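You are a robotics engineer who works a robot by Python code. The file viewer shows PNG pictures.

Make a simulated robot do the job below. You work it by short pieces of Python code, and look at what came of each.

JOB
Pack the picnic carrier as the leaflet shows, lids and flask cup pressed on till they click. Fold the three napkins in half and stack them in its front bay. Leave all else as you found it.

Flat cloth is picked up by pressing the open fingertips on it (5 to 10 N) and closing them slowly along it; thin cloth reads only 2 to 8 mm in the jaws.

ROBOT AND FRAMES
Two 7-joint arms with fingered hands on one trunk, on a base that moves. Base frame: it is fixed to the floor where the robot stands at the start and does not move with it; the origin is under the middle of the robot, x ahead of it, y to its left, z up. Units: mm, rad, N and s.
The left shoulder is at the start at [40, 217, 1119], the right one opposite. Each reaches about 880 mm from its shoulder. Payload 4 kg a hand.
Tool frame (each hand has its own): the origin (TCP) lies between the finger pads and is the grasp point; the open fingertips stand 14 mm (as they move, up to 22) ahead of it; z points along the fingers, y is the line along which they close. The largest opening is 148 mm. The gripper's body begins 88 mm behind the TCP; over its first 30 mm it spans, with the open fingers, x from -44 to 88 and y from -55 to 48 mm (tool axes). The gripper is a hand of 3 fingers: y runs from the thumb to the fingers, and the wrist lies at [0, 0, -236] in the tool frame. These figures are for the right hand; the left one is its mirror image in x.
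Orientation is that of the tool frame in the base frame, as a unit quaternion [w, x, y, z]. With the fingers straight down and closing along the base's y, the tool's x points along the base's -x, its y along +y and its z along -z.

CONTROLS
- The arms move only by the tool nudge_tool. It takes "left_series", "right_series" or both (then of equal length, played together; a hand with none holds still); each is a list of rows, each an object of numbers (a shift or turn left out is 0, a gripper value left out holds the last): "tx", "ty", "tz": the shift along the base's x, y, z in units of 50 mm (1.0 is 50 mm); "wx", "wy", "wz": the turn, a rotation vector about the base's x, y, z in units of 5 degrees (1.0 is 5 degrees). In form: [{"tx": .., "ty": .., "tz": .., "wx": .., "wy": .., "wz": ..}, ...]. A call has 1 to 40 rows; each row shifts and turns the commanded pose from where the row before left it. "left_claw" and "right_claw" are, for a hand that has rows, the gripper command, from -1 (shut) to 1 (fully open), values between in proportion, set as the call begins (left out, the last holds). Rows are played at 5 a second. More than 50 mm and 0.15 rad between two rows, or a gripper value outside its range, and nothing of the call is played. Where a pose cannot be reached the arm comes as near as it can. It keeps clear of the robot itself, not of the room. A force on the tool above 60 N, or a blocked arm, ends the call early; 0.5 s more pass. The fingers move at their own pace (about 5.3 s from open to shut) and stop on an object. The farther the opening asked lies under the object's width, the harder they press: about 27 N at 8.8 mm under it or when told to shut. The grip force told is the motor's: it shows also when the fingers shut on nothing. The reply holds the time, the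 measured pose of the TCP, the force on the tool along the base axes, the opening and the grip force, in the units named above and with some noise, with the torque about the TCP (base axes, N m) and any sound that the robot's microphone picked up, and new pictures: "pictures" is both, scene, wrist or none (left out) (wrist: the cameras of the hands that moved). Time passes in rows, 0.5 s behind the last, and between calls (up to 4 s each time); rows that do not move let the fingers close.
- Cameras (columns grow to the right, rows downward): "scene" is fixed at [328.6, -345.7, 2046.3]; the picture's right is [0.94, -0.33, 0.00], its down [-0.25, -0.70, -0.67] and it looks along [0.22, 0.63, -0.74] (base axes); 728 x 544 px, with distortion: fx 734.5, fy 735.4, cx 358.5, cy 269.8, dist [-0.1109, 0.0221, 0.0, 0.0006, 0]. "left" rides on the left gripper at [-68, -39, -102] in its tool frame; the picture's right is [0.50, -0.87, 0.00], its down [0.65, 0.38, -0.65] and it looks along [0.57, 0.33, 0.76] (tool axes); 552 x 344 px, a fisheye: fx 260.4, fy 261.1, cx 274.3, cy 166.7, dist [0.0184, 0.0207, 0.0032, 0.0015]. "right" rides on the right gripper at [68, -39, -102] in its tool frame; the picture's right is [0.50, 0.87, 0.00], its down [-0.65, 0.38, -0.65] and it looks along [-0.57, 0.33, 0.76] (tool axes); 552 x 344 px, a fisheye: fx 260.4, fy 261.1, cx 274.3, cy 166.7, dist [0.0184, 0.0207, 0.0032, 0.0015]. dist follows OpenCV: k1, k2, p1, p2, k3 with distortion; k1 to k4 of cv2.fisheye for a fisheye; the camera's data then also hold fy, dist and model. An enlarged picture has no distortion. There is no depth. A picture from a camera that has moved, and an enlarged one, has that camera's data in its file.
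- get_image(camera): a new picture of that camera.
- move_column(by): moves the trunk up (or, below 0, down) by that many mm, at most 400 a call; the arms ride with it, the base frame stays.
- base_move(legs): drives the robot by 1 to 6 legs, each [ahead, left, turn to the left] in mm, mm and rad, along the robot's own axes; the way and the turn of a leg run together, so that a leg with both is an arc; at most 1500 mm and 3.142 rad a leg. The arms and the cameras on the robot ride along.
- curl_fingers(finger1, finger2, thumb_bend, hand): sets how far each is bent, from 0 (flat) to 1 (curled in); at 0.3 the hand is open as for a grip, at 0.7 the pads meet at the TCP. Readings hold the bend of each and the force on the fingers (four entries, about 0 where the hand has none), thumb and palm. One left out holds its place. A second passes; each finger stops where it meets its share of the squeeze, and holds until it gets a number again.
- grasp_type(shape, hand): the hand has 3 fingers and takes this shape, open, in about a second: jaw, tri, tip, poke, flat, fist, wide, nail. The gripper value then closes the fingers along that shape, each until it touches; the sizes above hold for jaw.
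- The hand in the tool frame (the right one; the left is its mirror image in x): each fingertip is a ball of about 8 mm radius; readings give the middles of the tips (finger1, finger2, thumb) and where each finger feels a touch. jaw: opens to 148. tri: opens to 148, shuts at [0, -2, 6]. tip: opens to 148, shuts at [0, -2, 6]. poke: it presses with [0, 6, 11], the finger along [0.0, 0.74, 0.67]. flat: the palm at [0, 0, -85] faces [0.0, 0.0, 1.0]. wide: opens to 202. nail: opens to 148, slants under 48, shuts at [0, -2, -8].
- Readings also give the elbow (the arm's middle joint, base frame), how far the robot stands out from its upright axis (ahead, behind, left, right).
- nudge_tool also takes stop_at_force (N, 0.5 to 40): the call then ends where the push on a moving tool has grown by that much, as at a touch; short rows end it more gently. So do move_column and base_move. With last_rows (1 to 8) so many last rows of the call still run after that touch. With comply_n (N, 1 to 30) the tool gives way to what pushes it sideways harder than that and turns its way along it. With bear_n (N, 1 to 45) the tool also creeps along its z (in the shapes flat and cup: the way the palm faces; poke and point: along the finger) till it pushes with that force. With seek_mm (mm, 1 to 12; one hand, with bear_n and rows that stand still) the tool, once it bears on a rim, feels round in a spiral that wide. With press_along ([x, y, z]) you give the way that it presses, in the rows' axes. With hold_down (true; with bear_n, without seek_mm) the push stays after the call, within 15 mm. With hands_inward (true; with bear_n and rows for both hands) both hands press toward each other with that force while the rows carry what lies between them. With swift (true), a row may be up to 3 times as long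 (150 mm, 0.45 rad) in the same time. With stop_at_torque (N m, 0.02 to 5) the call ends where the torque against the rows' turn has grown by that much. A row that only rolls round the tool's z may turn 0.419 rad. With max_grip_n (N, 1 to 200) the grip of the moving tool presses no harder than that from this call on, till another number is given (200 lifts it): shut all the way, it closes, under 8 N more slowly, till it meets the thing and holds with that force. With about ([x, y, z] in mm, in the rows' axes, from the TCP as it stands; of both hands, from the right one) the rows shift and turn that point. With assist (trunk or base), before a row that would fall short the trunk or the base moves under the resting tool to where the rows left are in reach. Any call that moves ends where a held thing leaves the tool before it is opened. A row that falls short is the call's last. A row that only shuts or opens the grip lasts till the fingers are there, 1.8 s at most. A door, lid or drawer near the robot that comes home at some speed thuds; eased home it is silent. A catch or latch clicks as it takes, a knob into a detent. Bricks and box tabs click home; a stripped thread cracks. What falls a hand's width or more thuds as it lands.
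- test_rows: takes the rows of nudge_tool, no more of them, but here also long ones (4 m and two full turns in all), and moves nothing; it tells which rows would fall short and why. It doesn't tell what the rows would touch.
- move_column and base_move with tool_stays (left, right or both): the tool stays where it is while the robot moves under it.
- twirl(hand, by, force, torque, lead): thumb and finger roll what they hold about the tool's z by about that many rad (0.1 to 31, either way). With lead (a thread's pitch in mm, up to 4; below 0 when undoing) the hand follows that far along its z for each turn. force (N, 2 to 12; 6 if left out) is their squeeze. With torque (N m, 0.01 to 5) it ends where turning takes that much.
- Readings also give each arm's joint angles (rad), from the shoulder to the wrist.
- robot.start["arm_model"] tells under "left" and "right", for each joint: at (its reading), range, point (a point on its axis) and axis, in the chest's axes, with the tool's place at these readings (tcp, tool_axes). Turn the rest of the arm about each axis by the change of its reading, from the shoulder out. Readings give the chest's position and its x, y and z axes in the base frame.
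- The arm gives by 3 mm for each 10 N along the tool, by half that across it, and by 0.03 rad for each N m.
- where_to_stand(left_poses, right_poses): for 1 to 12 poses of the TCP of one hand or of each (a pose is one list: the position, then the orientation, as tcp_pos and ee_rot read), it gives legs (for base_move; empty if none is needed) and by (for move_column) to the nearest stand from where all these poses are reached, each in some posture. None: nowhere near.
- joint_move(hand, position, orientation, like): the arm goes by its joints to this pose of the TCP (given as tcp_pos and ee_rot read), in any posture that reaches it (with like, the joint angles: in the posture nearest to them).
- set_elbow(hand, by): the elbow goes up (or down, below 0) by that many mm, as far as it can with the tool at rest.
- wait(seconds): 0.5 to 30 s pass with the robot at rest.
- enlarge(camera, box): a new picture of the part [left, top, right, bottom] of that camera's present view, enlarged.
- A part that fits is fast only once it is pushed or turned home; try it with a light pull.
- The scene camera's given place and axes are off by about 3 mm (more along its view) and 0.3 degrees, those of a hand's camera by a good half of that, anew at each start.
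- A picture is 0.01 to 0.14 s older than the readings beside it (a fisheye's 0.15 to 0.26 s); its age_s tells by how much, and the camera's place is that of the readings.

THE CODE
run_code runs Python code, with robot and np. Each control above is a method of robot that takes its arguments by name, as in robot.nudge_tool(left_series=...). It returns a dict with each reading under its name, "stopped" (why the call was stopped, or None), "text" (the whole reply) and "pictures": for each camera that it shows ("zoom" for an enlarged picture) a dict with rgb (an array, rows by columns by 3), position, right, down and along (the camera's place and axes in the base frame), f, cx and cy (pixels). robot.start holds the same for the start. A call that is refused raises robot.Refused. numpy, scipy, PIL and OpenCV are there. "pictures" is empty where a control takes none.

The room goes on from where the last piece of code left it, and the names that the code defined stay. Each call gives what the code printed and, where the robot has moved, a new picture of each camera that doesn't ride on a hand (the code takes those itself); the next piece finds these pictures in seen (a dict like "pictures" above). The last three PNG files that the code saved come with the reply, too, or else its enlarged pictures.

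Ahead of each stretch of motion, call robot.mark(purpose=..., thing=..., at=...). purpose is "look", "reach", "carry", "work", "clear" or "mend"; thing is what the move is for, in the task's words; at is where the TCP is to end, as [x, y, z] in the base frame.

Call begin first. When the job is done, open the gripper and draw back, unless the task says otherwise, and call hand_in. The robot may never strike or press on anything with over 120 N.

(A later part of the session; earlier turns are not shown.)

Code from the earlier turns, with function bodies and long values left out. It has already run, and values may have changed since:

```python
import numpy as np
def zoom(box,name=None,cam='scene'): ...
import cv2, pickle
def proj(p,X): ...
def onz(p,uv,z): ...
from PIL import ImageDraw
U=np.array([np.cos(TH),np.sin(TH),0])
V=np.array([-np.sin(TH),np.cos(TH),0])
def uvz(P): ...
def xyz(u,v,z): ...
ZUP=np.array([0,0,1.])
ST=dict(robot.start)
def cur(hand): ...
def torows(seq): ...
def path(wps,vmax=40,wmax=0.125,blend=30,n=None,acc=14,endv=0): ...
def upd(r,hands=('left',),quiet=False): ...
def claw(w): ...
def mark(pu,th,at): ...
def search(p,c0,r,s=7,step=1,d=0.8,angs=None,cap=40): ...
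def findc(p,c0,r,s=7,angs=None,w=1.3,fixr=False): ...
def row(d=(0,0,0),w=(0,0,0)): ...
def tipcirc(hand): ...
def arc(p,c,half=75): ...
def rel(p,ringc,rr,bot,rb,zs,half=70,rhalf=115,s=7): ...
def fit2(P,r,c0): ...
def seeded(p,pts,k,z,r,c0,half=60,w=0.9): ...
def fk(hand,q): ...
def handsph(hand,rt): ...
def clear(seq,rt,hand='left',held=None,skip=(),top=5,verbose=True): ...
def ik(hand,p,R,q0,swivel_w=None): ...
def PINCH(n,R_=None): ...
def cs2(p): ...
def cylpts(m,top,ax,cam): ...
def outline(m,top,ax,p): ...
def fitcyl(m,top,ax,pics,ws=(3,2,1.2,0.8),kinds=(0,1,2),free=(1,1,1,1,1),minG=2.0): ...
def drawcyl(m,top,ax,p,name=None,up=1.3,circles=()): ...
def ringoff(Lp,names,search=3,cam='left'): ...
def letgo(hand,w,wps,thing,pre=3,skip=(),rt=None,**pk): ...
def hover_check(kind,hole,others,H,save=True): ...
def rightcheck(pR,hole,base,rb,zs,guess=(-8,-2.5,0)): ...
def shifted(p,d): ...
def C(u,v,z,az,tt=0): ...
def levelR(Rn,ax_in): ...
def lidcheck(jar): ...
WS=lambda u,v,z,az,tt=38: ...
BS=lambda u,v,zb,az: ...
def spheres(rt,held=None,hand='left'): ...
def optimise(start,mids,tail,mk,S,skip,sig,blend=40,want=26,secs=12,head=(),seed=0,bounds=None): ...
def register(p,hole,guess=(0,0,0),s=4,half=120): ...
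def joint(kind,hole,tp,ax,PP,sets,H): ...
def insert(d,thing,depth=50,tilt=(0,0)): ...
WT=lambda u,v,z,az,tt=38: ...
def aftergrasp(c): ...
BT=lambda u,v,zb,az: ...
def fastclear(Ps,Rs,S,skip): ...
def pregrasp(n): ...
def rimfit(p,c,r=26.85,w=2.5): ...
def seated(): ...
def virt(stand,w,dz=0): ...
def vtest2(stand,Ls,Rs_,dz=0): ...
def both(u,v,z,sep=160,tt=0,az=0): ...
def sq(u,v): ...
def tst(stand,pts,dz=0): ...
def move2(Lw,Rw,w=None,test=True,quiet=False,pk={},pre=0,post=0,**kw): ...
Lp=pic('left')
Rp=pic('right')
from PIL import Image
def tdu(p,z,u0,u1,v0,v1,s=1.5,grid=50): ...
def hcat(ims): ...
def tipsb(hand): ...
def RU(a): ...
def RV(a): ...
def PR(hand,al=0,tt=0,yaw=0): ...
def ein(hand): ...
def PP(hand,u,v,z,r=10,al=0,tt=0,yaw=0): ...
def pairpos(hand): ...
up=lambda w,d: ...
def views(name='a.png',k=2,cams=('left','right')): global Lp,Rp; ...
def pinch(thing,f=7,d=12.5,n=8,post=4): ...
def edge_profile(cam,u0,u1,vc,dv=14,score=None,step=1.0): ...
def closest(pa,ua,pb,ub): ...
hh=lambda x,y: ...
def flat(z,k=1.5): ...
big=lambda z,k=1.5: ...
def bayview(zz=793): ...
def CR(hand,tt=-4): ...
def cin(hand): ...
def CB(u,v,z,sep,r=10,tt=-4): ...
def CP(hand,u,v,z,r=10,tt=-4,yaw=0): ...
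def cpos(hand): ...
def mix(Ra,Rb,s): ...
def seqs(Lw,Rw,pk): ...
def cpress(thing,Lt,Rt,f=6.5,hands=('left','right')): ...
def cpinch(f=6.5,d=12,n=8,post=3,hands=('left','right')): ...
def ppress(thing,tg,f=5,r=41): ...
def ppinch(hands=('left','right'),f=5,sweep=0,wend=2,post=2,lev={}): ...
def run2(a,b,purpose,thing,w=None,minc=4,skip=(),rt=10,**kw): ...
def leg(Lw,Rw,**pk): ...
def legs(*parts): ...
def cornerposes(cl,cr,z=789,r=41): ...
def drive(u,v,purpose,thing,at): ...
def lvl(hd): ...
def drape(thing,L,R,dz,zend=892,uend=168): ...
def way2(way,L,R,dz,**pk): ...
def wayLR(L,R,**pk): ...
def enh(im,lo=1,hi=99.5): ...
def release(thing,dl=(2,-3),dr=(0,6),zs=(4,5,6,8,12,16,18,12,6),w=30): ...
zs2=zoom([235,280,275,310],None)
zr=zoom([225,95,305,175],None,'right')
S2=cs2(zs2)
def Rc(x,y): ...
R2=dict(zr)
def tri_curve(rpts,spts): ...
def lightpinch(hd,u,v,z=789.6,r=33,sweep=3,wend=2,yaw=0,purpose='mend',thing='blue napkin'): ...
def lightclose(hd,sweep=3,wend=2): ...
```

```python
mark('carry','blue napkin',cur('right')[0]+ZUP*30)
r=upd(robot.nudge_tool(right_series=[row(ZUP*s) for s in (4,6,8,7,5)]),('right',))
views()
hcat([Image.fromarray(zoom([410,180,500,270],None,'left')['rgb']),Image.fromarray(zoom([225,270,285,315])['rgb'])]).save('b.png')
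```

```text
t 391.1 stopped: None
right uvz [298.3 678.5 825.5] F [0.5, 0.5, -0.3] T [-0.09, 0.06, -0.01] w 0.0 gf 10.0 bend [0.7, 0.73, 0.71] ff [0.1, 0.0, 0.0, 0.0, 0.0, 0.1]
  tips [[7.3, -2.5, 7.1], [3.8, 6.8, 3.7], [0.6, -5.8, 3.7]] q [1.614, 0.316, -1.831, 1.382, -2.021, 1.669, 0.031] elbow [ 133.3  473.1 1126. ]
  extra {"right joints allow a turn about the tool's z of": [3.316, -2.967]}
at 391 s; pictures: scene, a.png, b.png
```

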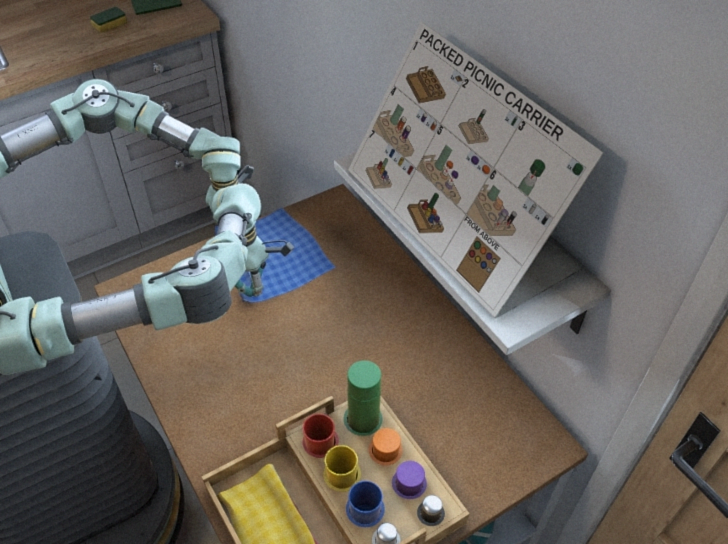

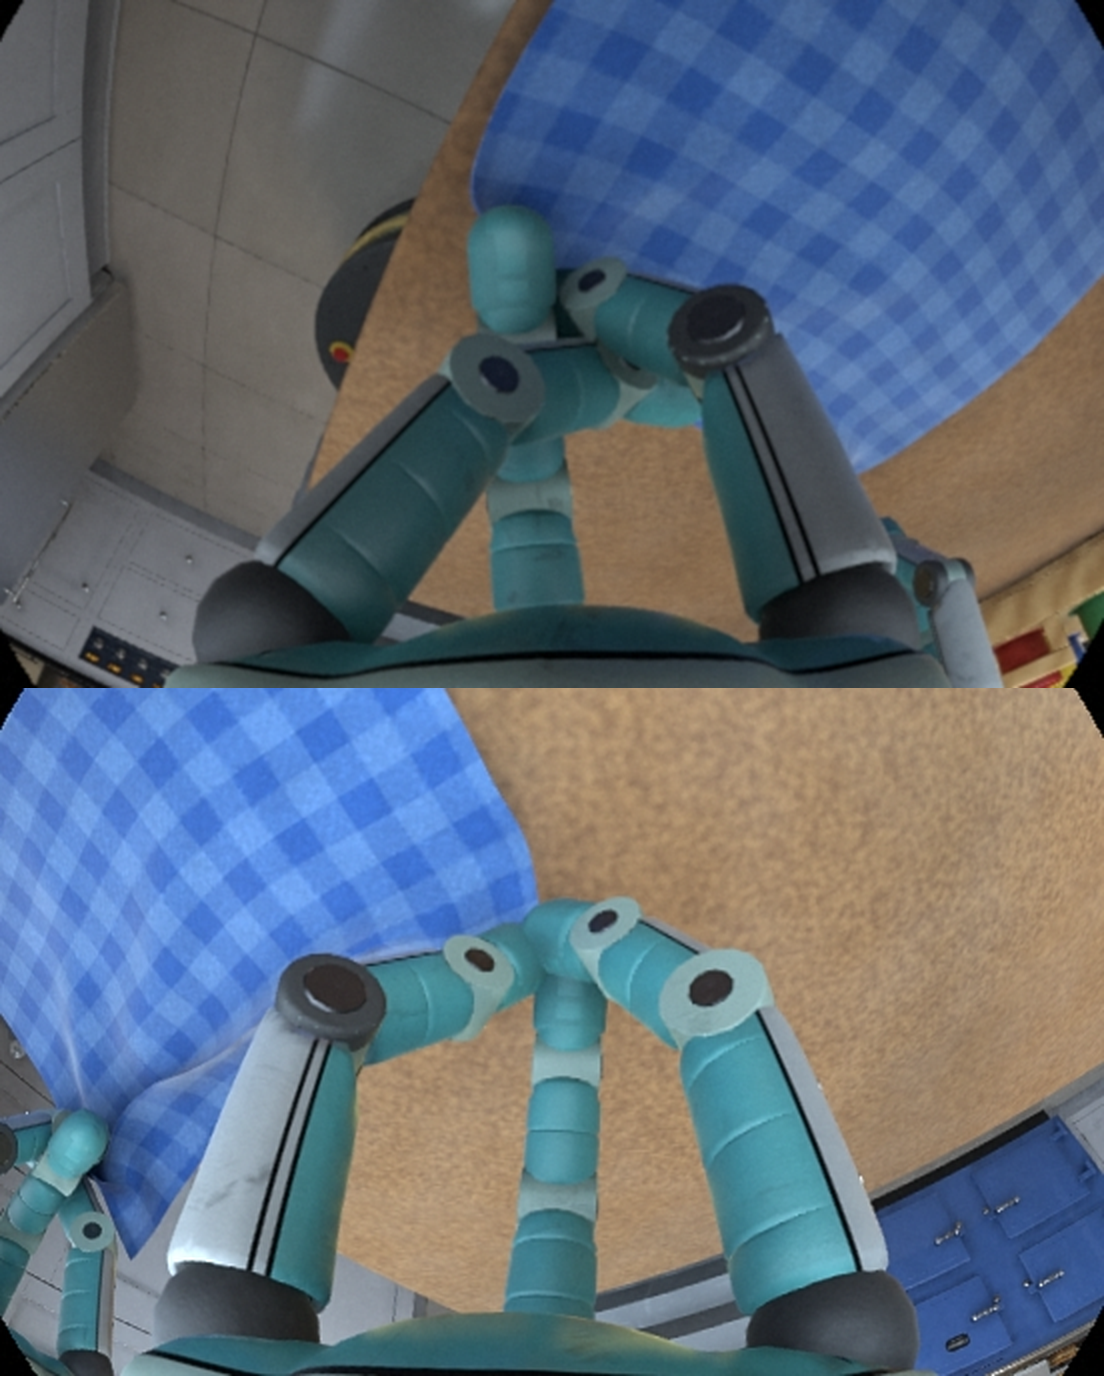

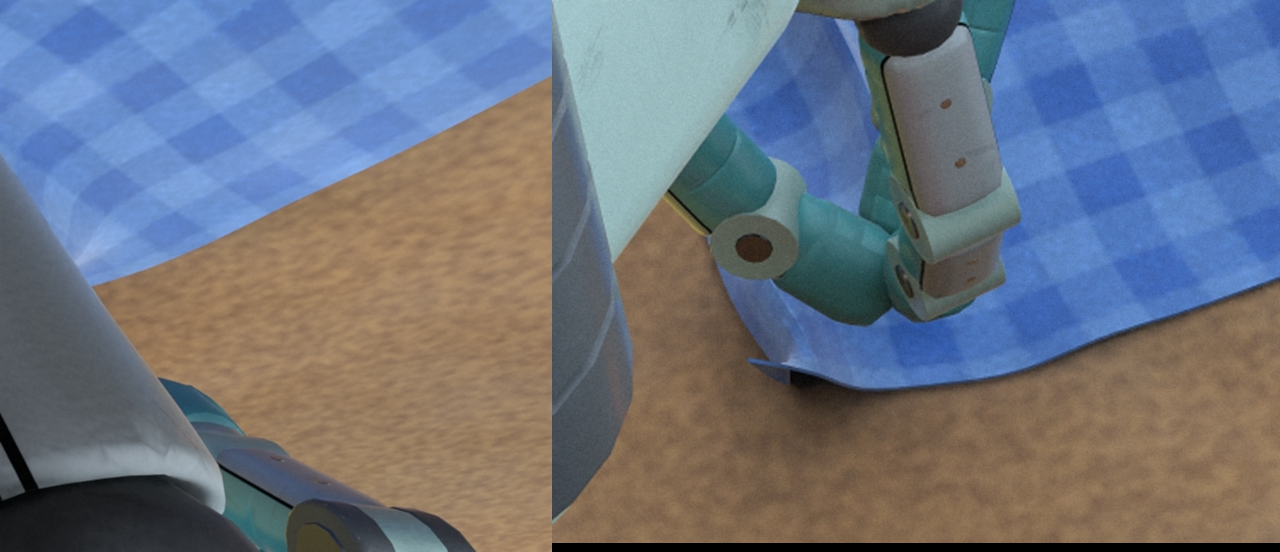

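```python
W=PP('right',300,692,822,35,4)
seq=path([cur('right'),W],vmax=8,acc=6,n=9)
mark('mend','blue napkin',W[0])
r=upd(robot.nudge_tool(right_series=torows(seq),right_claw=claw(54)),('right',))
views()
print(np.round(uvz(tipsb('right')),1).tolist())
tdu(Rp,783,240,380,630,770,4,10).save('b.png')
zs2=zoom([230,275,270,305],None); zr=zoom([215,95,305,185],None,'right')
hcat([Image.fromarray(zs2['rgb']),Image.fromarray(zr['rgb'])]).save('c.png')
```

```text
t 394.3 stopped: None
right uvz [299.9 675.2 829.6] F [-0.1, 0.3, -0.3] T [-0.03, -0.03, -0.02] w 56.6 gf 0.0 bend [0.55, 0.55, 0.55] ff [0.1, 0.0, 0.1, 0.1, 0.0, 0.0]
  tips [[30.3, 18.3, 6.3], [-30.9, 17.9, 6.3], [-1.0, -36.6, 5.2]] q [1.625, 0.314, -1.838, 1.381, -2.021, 1.679, 0.023] elbow [ 133.5  474.  1130. ]
  extra {"right joints allow a turn about the tool's z of": [3.316, -2.967]}
[[299.3, 639.5, 826.0], [268.9, 692.4, 822.1], [331.1, 694.0, 822.8]]
at 395 s; pictures: scene, a.png, b.png, c.png
```

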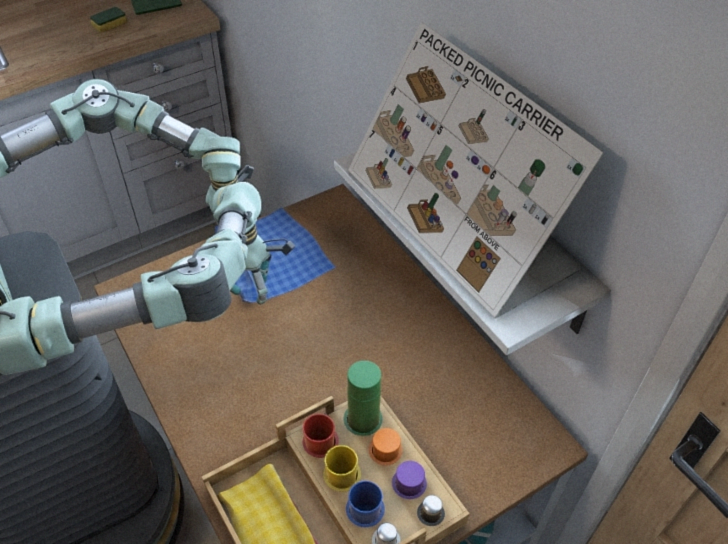

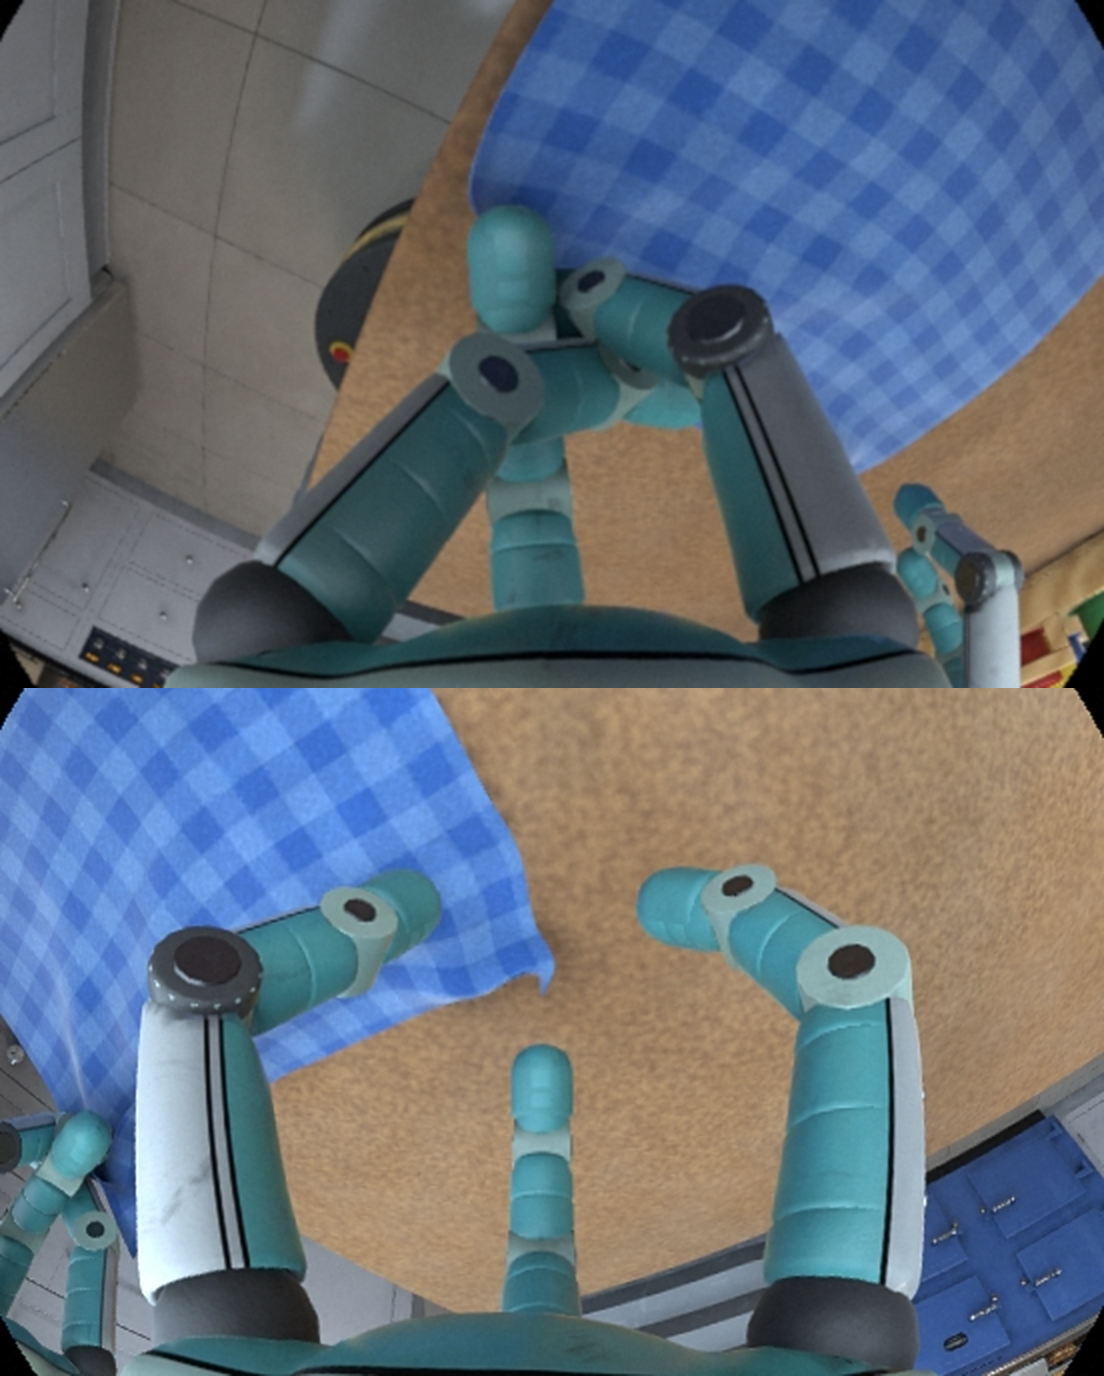

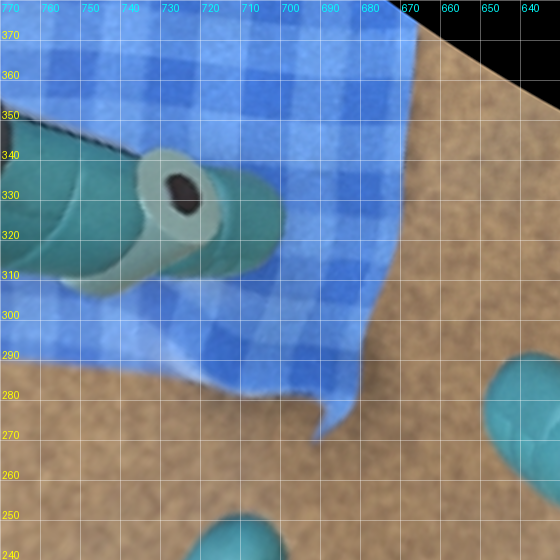

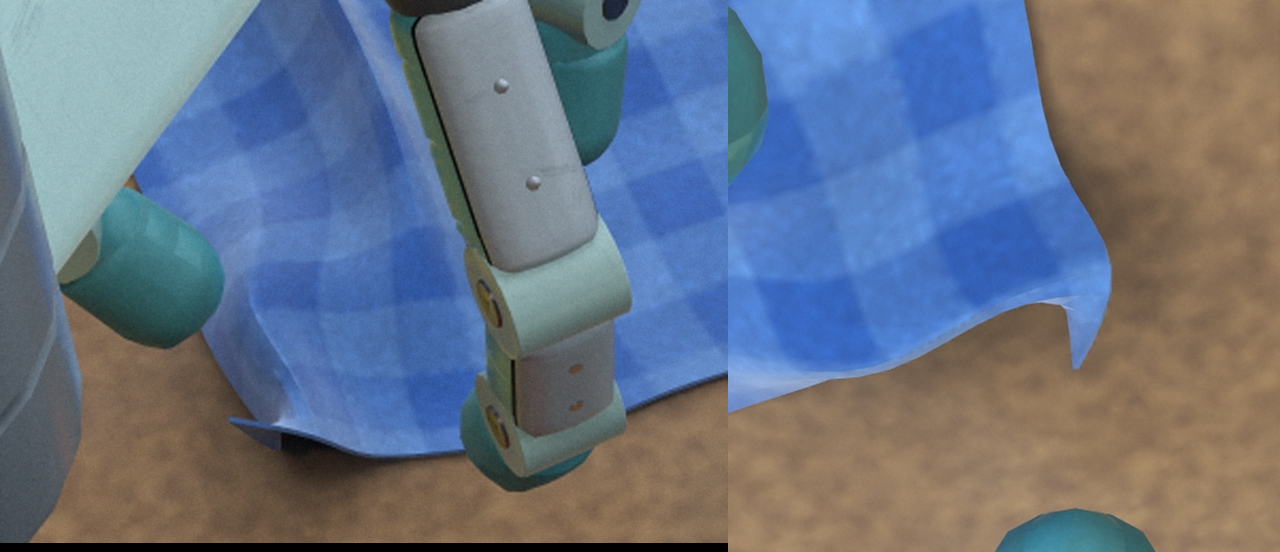

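```python
r=ppress('blue napkin',{'right':(299,697,0,-0.5)},f=6,r=36)
print(ST.get('right_touch'))
views()
```

```text
t 397.6 stopped: None
right uvz [299.7 680.5 796.5] F [-1.4, 0.0, 9.7] T [0.18, -0.04, 0.05] w 52.9 gf 0.1 bend [0.55, 0.55, 0.56] ff [0.0, 4.6, 0.1, 0.0, 1.1, 0.0]
  tips [[30.3, 18.3, 6.3], [-30.1, 19.6, 5.4], [0.4, -35.1, 5.5]] q [1.559, 0.3, -1.84, 1.346, -2.039, 1.621, 0.04] elbow [ 134.5  478.9 1107. ]
  extra {'left_mean force': [0.36, -0.33, -0.09], 'right_mean force': [-0.6, 0.17, 4.35], 'right_touch': [None, [-33.3, 14.3, 15.1], [-4.9, -36.9, 15.3]], "right joints allow a turn about the tool's z of": [3.316, -2.967]}
right [[299.1, 644.7, 792.5], [267.7, 696.3, 790.2], [330.3, 697.3, 789.8]]
[None, [-33.3, 14.3, 15.1], [-4.9, -36.9, 15.3]]
at 398 s; pictures: scene, a.png
```

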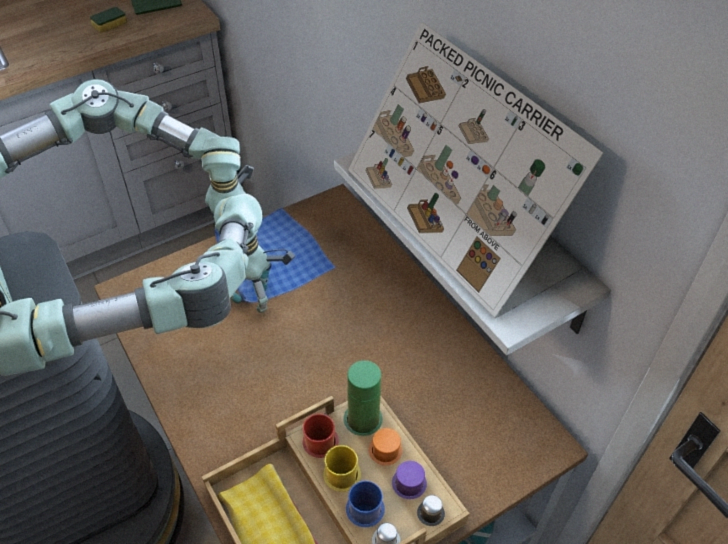

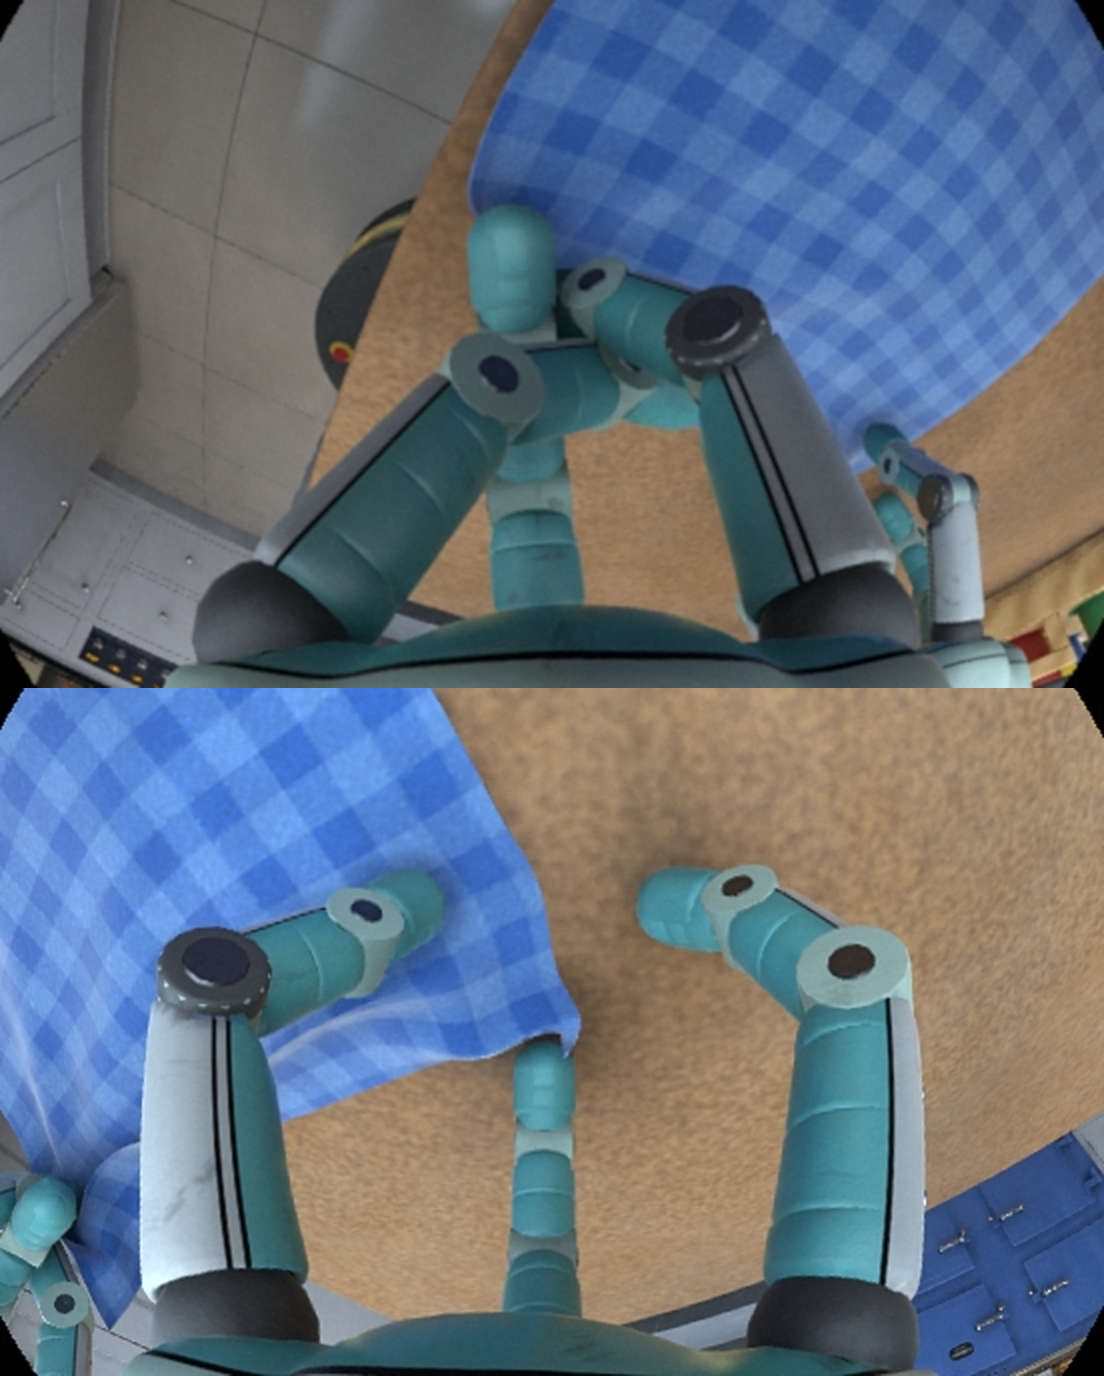

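```python
r=ppinch(('right',),f=7,sweep=15,wend=2)
views('b.png')
mark('carry','blue napkin',cur('right')[0]+ZUP*30)
r=upd(robot.nudge_tool(right_series=[row(ZUP*s) for s in (4,6,8,7,5)]),('right',))
views()
hcat([Image.fromarray(zoom([410,180,500,270],None,'left')['rgb']),Image.fromarray(zoom([225,265,285,310])['rgb'])]).save('c.png')
```

```text
t 400.6 stopped: None
right uvz [313.2 692.9 796.9] F [-4.4, -0.2, 6.6] T [0.1, 0.07, 0.03] w 22.7 gf 0.1 bend [0.72, 0.65, 0.57] ff [0.0, 6.5, 0.1, 0.0, 0.1, 0.0]
  tips [[0.2, -0.7, 5.7], [-11.9, 9.8, 7.2], [0.1, -31.3, 5.7]] q [1.555, 0.241, -1.841, 1.237, -2.016, 1.634, -0.017] elbow [ 138.8  500.5 1105. ]
  extra {'left_mean force': [0.23, -0.31, 0.02], 'right_mean force': [-4.05, -0.96, 6.64], 'right_touch': [None, [-13.3, 5.4, 16.5], None], "right joints allow a turn about the tool's z of": [3.316, -2.967]}
right [[313.9, 692.6, 791.2], [298.7, 697.7, 789.5], [340.3, 708.1, 789.9]]
t 403.1 stopped: None
right uvz [314.5 691.5 824.1] F [0.2, 0.4, -0.7] T [-0.06, 0.02, -0.02] w 15.1 gf 27.0 bend [0.74, 0.69, 0.6] ff [0.1, 0.0, 0.1, 0.0, 0.0, 0.1]
  tips [[2.3, -8.1, 4.0], [-7.5, 2.0, 7.1], [-0.2, -21.0, 1.6]] q [1.609, 0.251, -1.838, 1.264, -1.998, 1.674, -0.028] elbow [ 138.   496.6 1124. ]
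  extra {"right joints allow a turn about the tool's z of": [3.316, -2.967]}
at 403 s; pictures: scene, b.png, a.png, c.png
```

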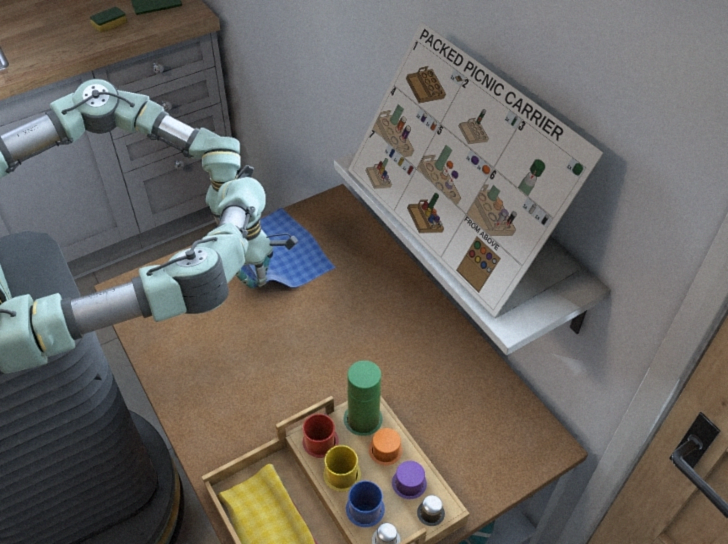

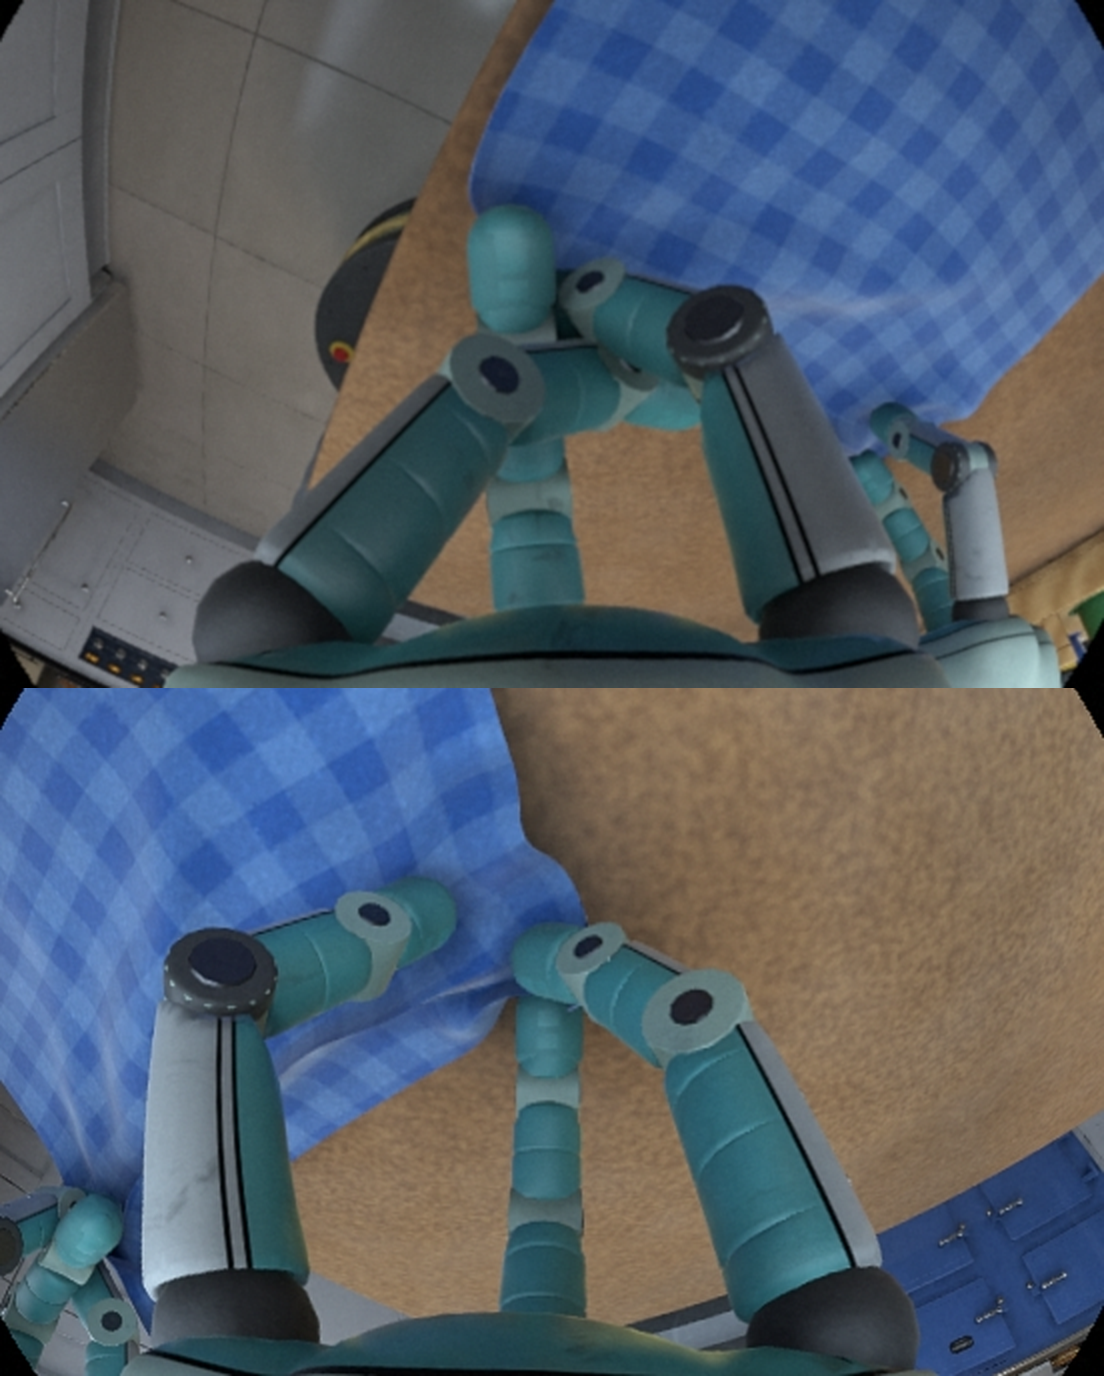

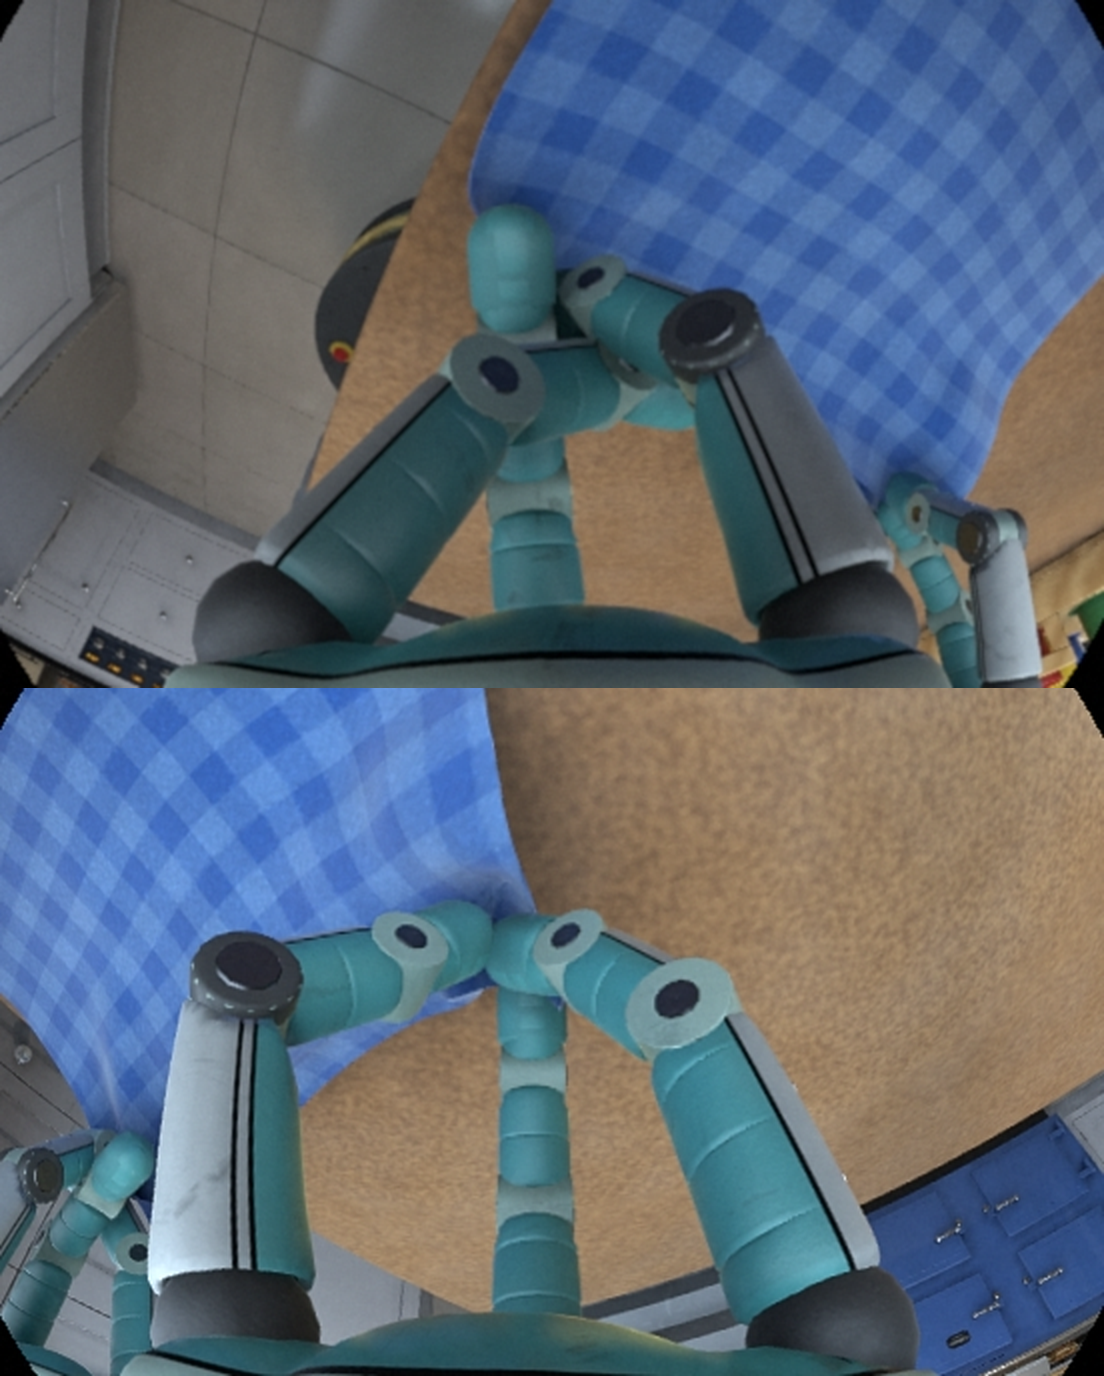

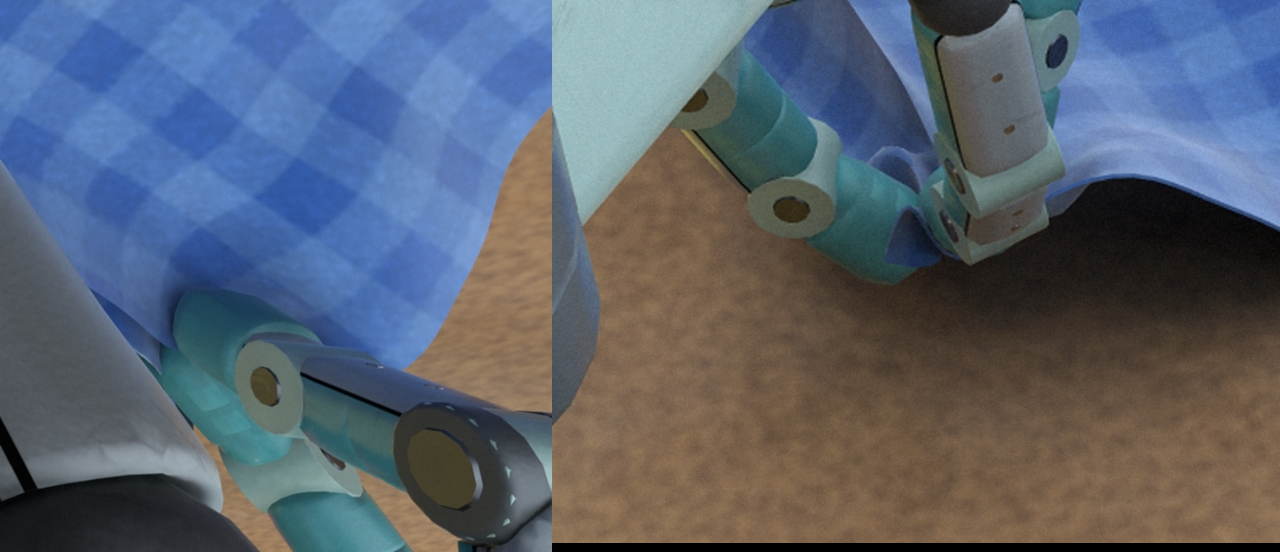

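```python
a,b=legs(wayLR([(320,880,900,3),(300,880,985,7)],[(312,680,918,3),(300,676,1015,7)],vmax=20,acc=7,blend=30))
r=run2(a,b,'carry','blue napkin')
views()
z=zoom([130,130,370,320],'b.png')
hcat([Image.fromarray(zoom([0,130,150,290],None,'right')['rgb']),Image.fromarray(zoom([402,130,552,290],None,'left')['rgb'])]).save('c.png')
```

```text
clearance: [(27, 'table', 'th', 0.0), (234, 'shelf', 'wrist', 4.3)] of 13
  clearance: [(31, 'table', 'th', 0.0), (76, 'shelf', 'cam', 13.0)] of 13
t 406.2 stopped: None
left uvz [299.8 878.9 986.4] F [1.7, -4.0, 0.2] T [0.0, 0.07, 0.04] w 0.0 gf 26.9 bend [0.9, 0.84, 0.86] ff [0.0, 0.1, 0.0, 0.0, 0.0, 0.0]
  tips [[26.7, -20.1, -20.1], [-23.5, -3.2, -9.7], [0.3, 6.3, -1.9]] q [1.993, 0.218, -2.053, 1.18, -1.592, 1.859, -0.307] elbow [ 112.  1045.3 1255. ]
right uvz [ 300.1  676.4 1015.7] F [-1.2, 3.7, -0.8] T [0.07, 0.04, 0.05] w 14.6 gf 27.4 bend [0.74, 0.7, 0.6] ff [0.1, 0.0, 0.1, 0.1, 0.0, 0.0]
  tips [[2.3, -8.1, 4.0], [-7.5, 2.0, 7.1], [-0.2, -21.0, 1.6]] q [1.958, 0.232, -1.878, 1.136, -1.796, 2.059, -0.379] elbow [ 115.8  503.1 1247. ]
  extra {"left joints allow a turn about the tool's z of": [2.618, -3.316], "right joints allow a turn about the tool's z of": [3.84, -2.618]}
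at 407 s; pictures: scene, a.png, b.png, c.png
```

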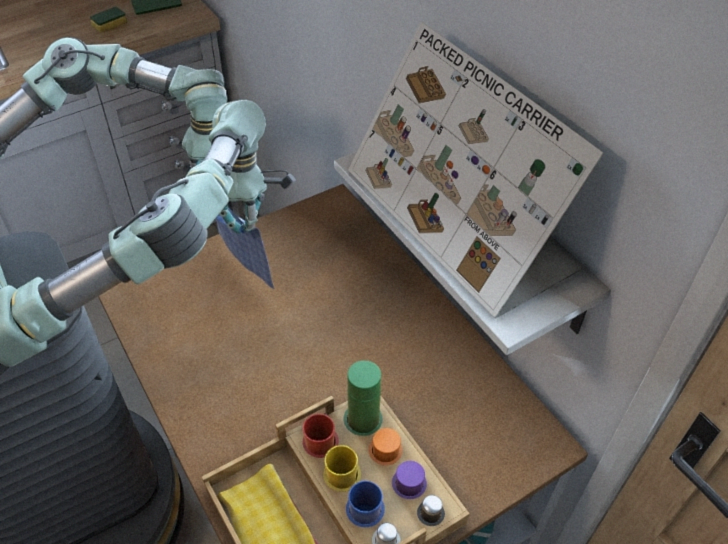

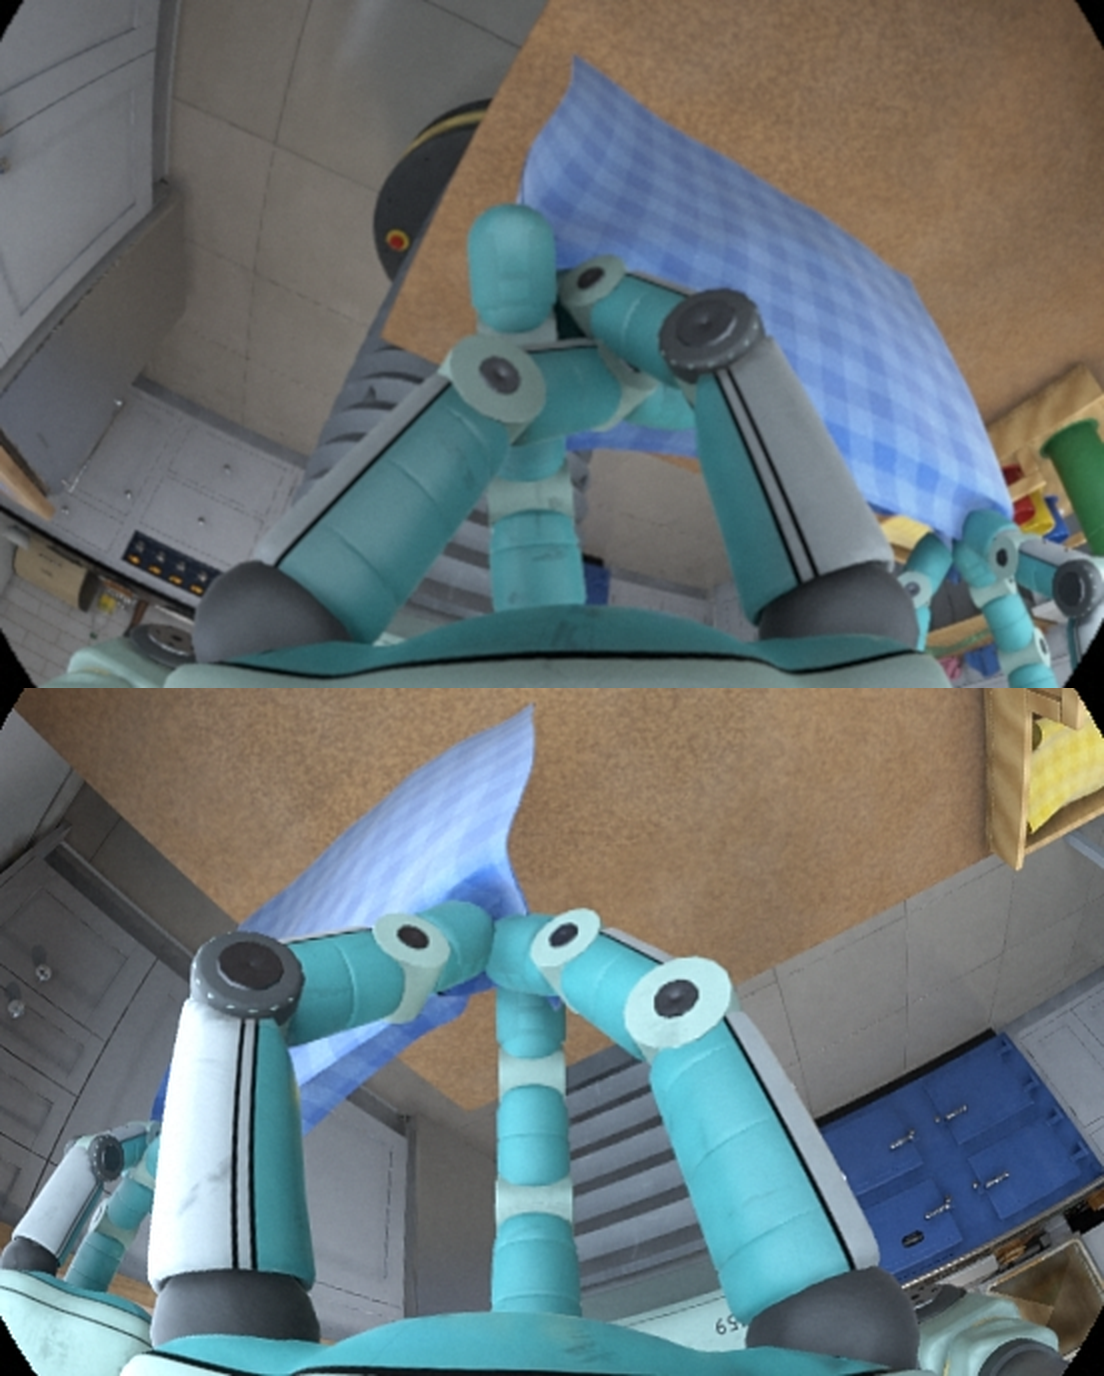

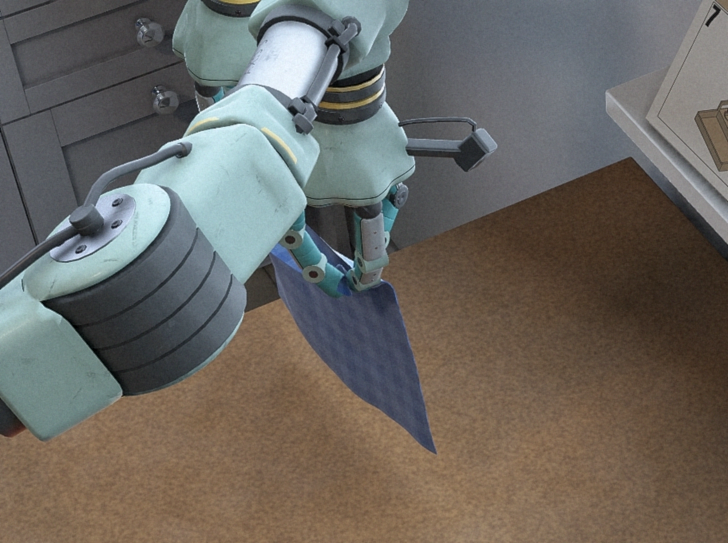

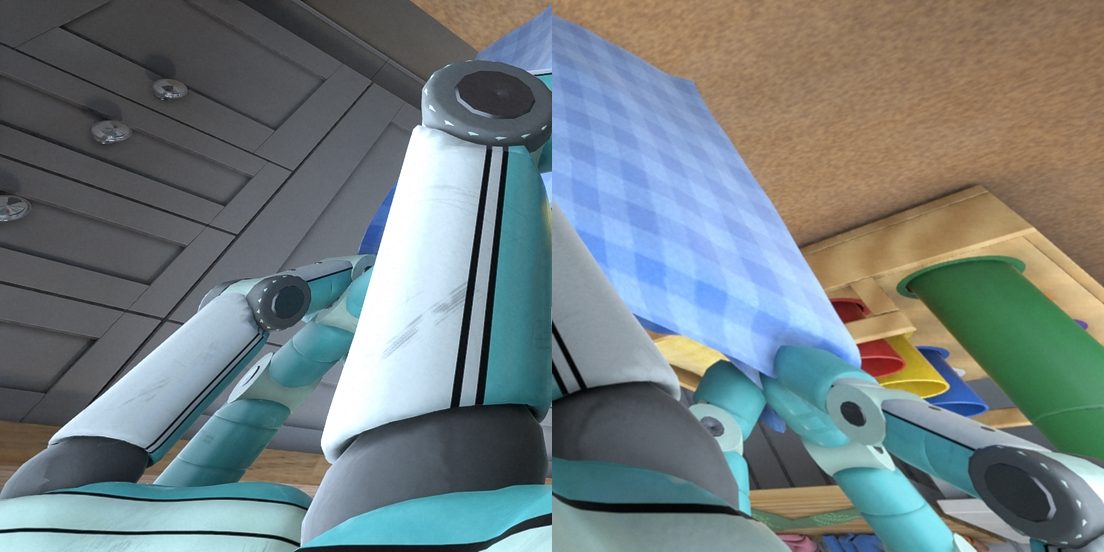

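```python
print('right-bottom corner',closest(Lp,hh(910,278),Rp,hh(533,17)),closest(cs2(z),(435,453),Rp,hh(533,17)))
for zz in (781,790,800,810,820): print(zz,np.round(uvz(onz(Lp,np.array([hh(575,57)]),zz)),1))
for hd in ('left','right'): print(hd,np.round(uvz(tipsb(hd)),1).tolist())
def vplane(p,u,v0,v1,z0,z1,s=2.5,grid=20):
    H=int((z1-z0)*s); W=int((v1-v0)*s)
    zs_=z1-(np.arange(H)+.5)/s; vs=v1-(np.arange(W)+.5)/s
    A,B=np.meshgrid(zs_,vs,indexing='ij')
    P=xyz(u,0,0)+A.ravel()[:,None]*ZUP+B.ravel()[:,None]*V
    uv=proj(p,P).astype(np.float32)
    im=Image.fromarray(cv2.remap(p['rgb'],uv[:,0].reshape(H,W),uv[:,1].reshape(H,W),cv2.INTER_CUBIC)); d=ImageDraw.Draw(im,'RGBA')
    for x in range(int(np.ceil(z0/grid)*grid),int(z1)+1,grid):
        d.line([(0,(z1-x)*s),(W,(z1-x)*s)],fill=(255,255,255,70)); d.text((2,(z1-x)*s-11),str(x),fill=(255,255,0))
    for y in range(int(np.ceil(v0/grid)*grid),int(v1)+1,grid):
        d.line([((v1-y)*s,0),((v1-y)*s,H)],fill=(255,255,255,70)); d.text(((v1-y)*s+2,2),str(y),fill=(0,255,255))
    return im
hcat([vplane(Lp,305,630,930,740,1040,2.3),vplane(Rp,305,630,930,740,1040,2.3)]).save('b.png')
```

```text
right-bottom corner (array([325.7, 647.7, 832.8]), np.float64(6.2)) (array([329.2, 644.3, 838.9]), np.float64(12.5))
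781 [299.9 888.8 781. ]
790 [302.3 889.4 790. ]
800 [304.9 890.1 800. ]
810 [307.5 890.8 810. ]
820 [310.2 891.5 820. ]
left [[306.1, 844.4, 1003.5], [315.5, 897.0, 995.6], [294.5, 881.6, 989.1]]
right [[307.7, 678.2, 1010.6], [293.7, 681.4, 1009.0], [317.7, 686.9, 1011.2]]
at 407 s; pictures: b.png
```

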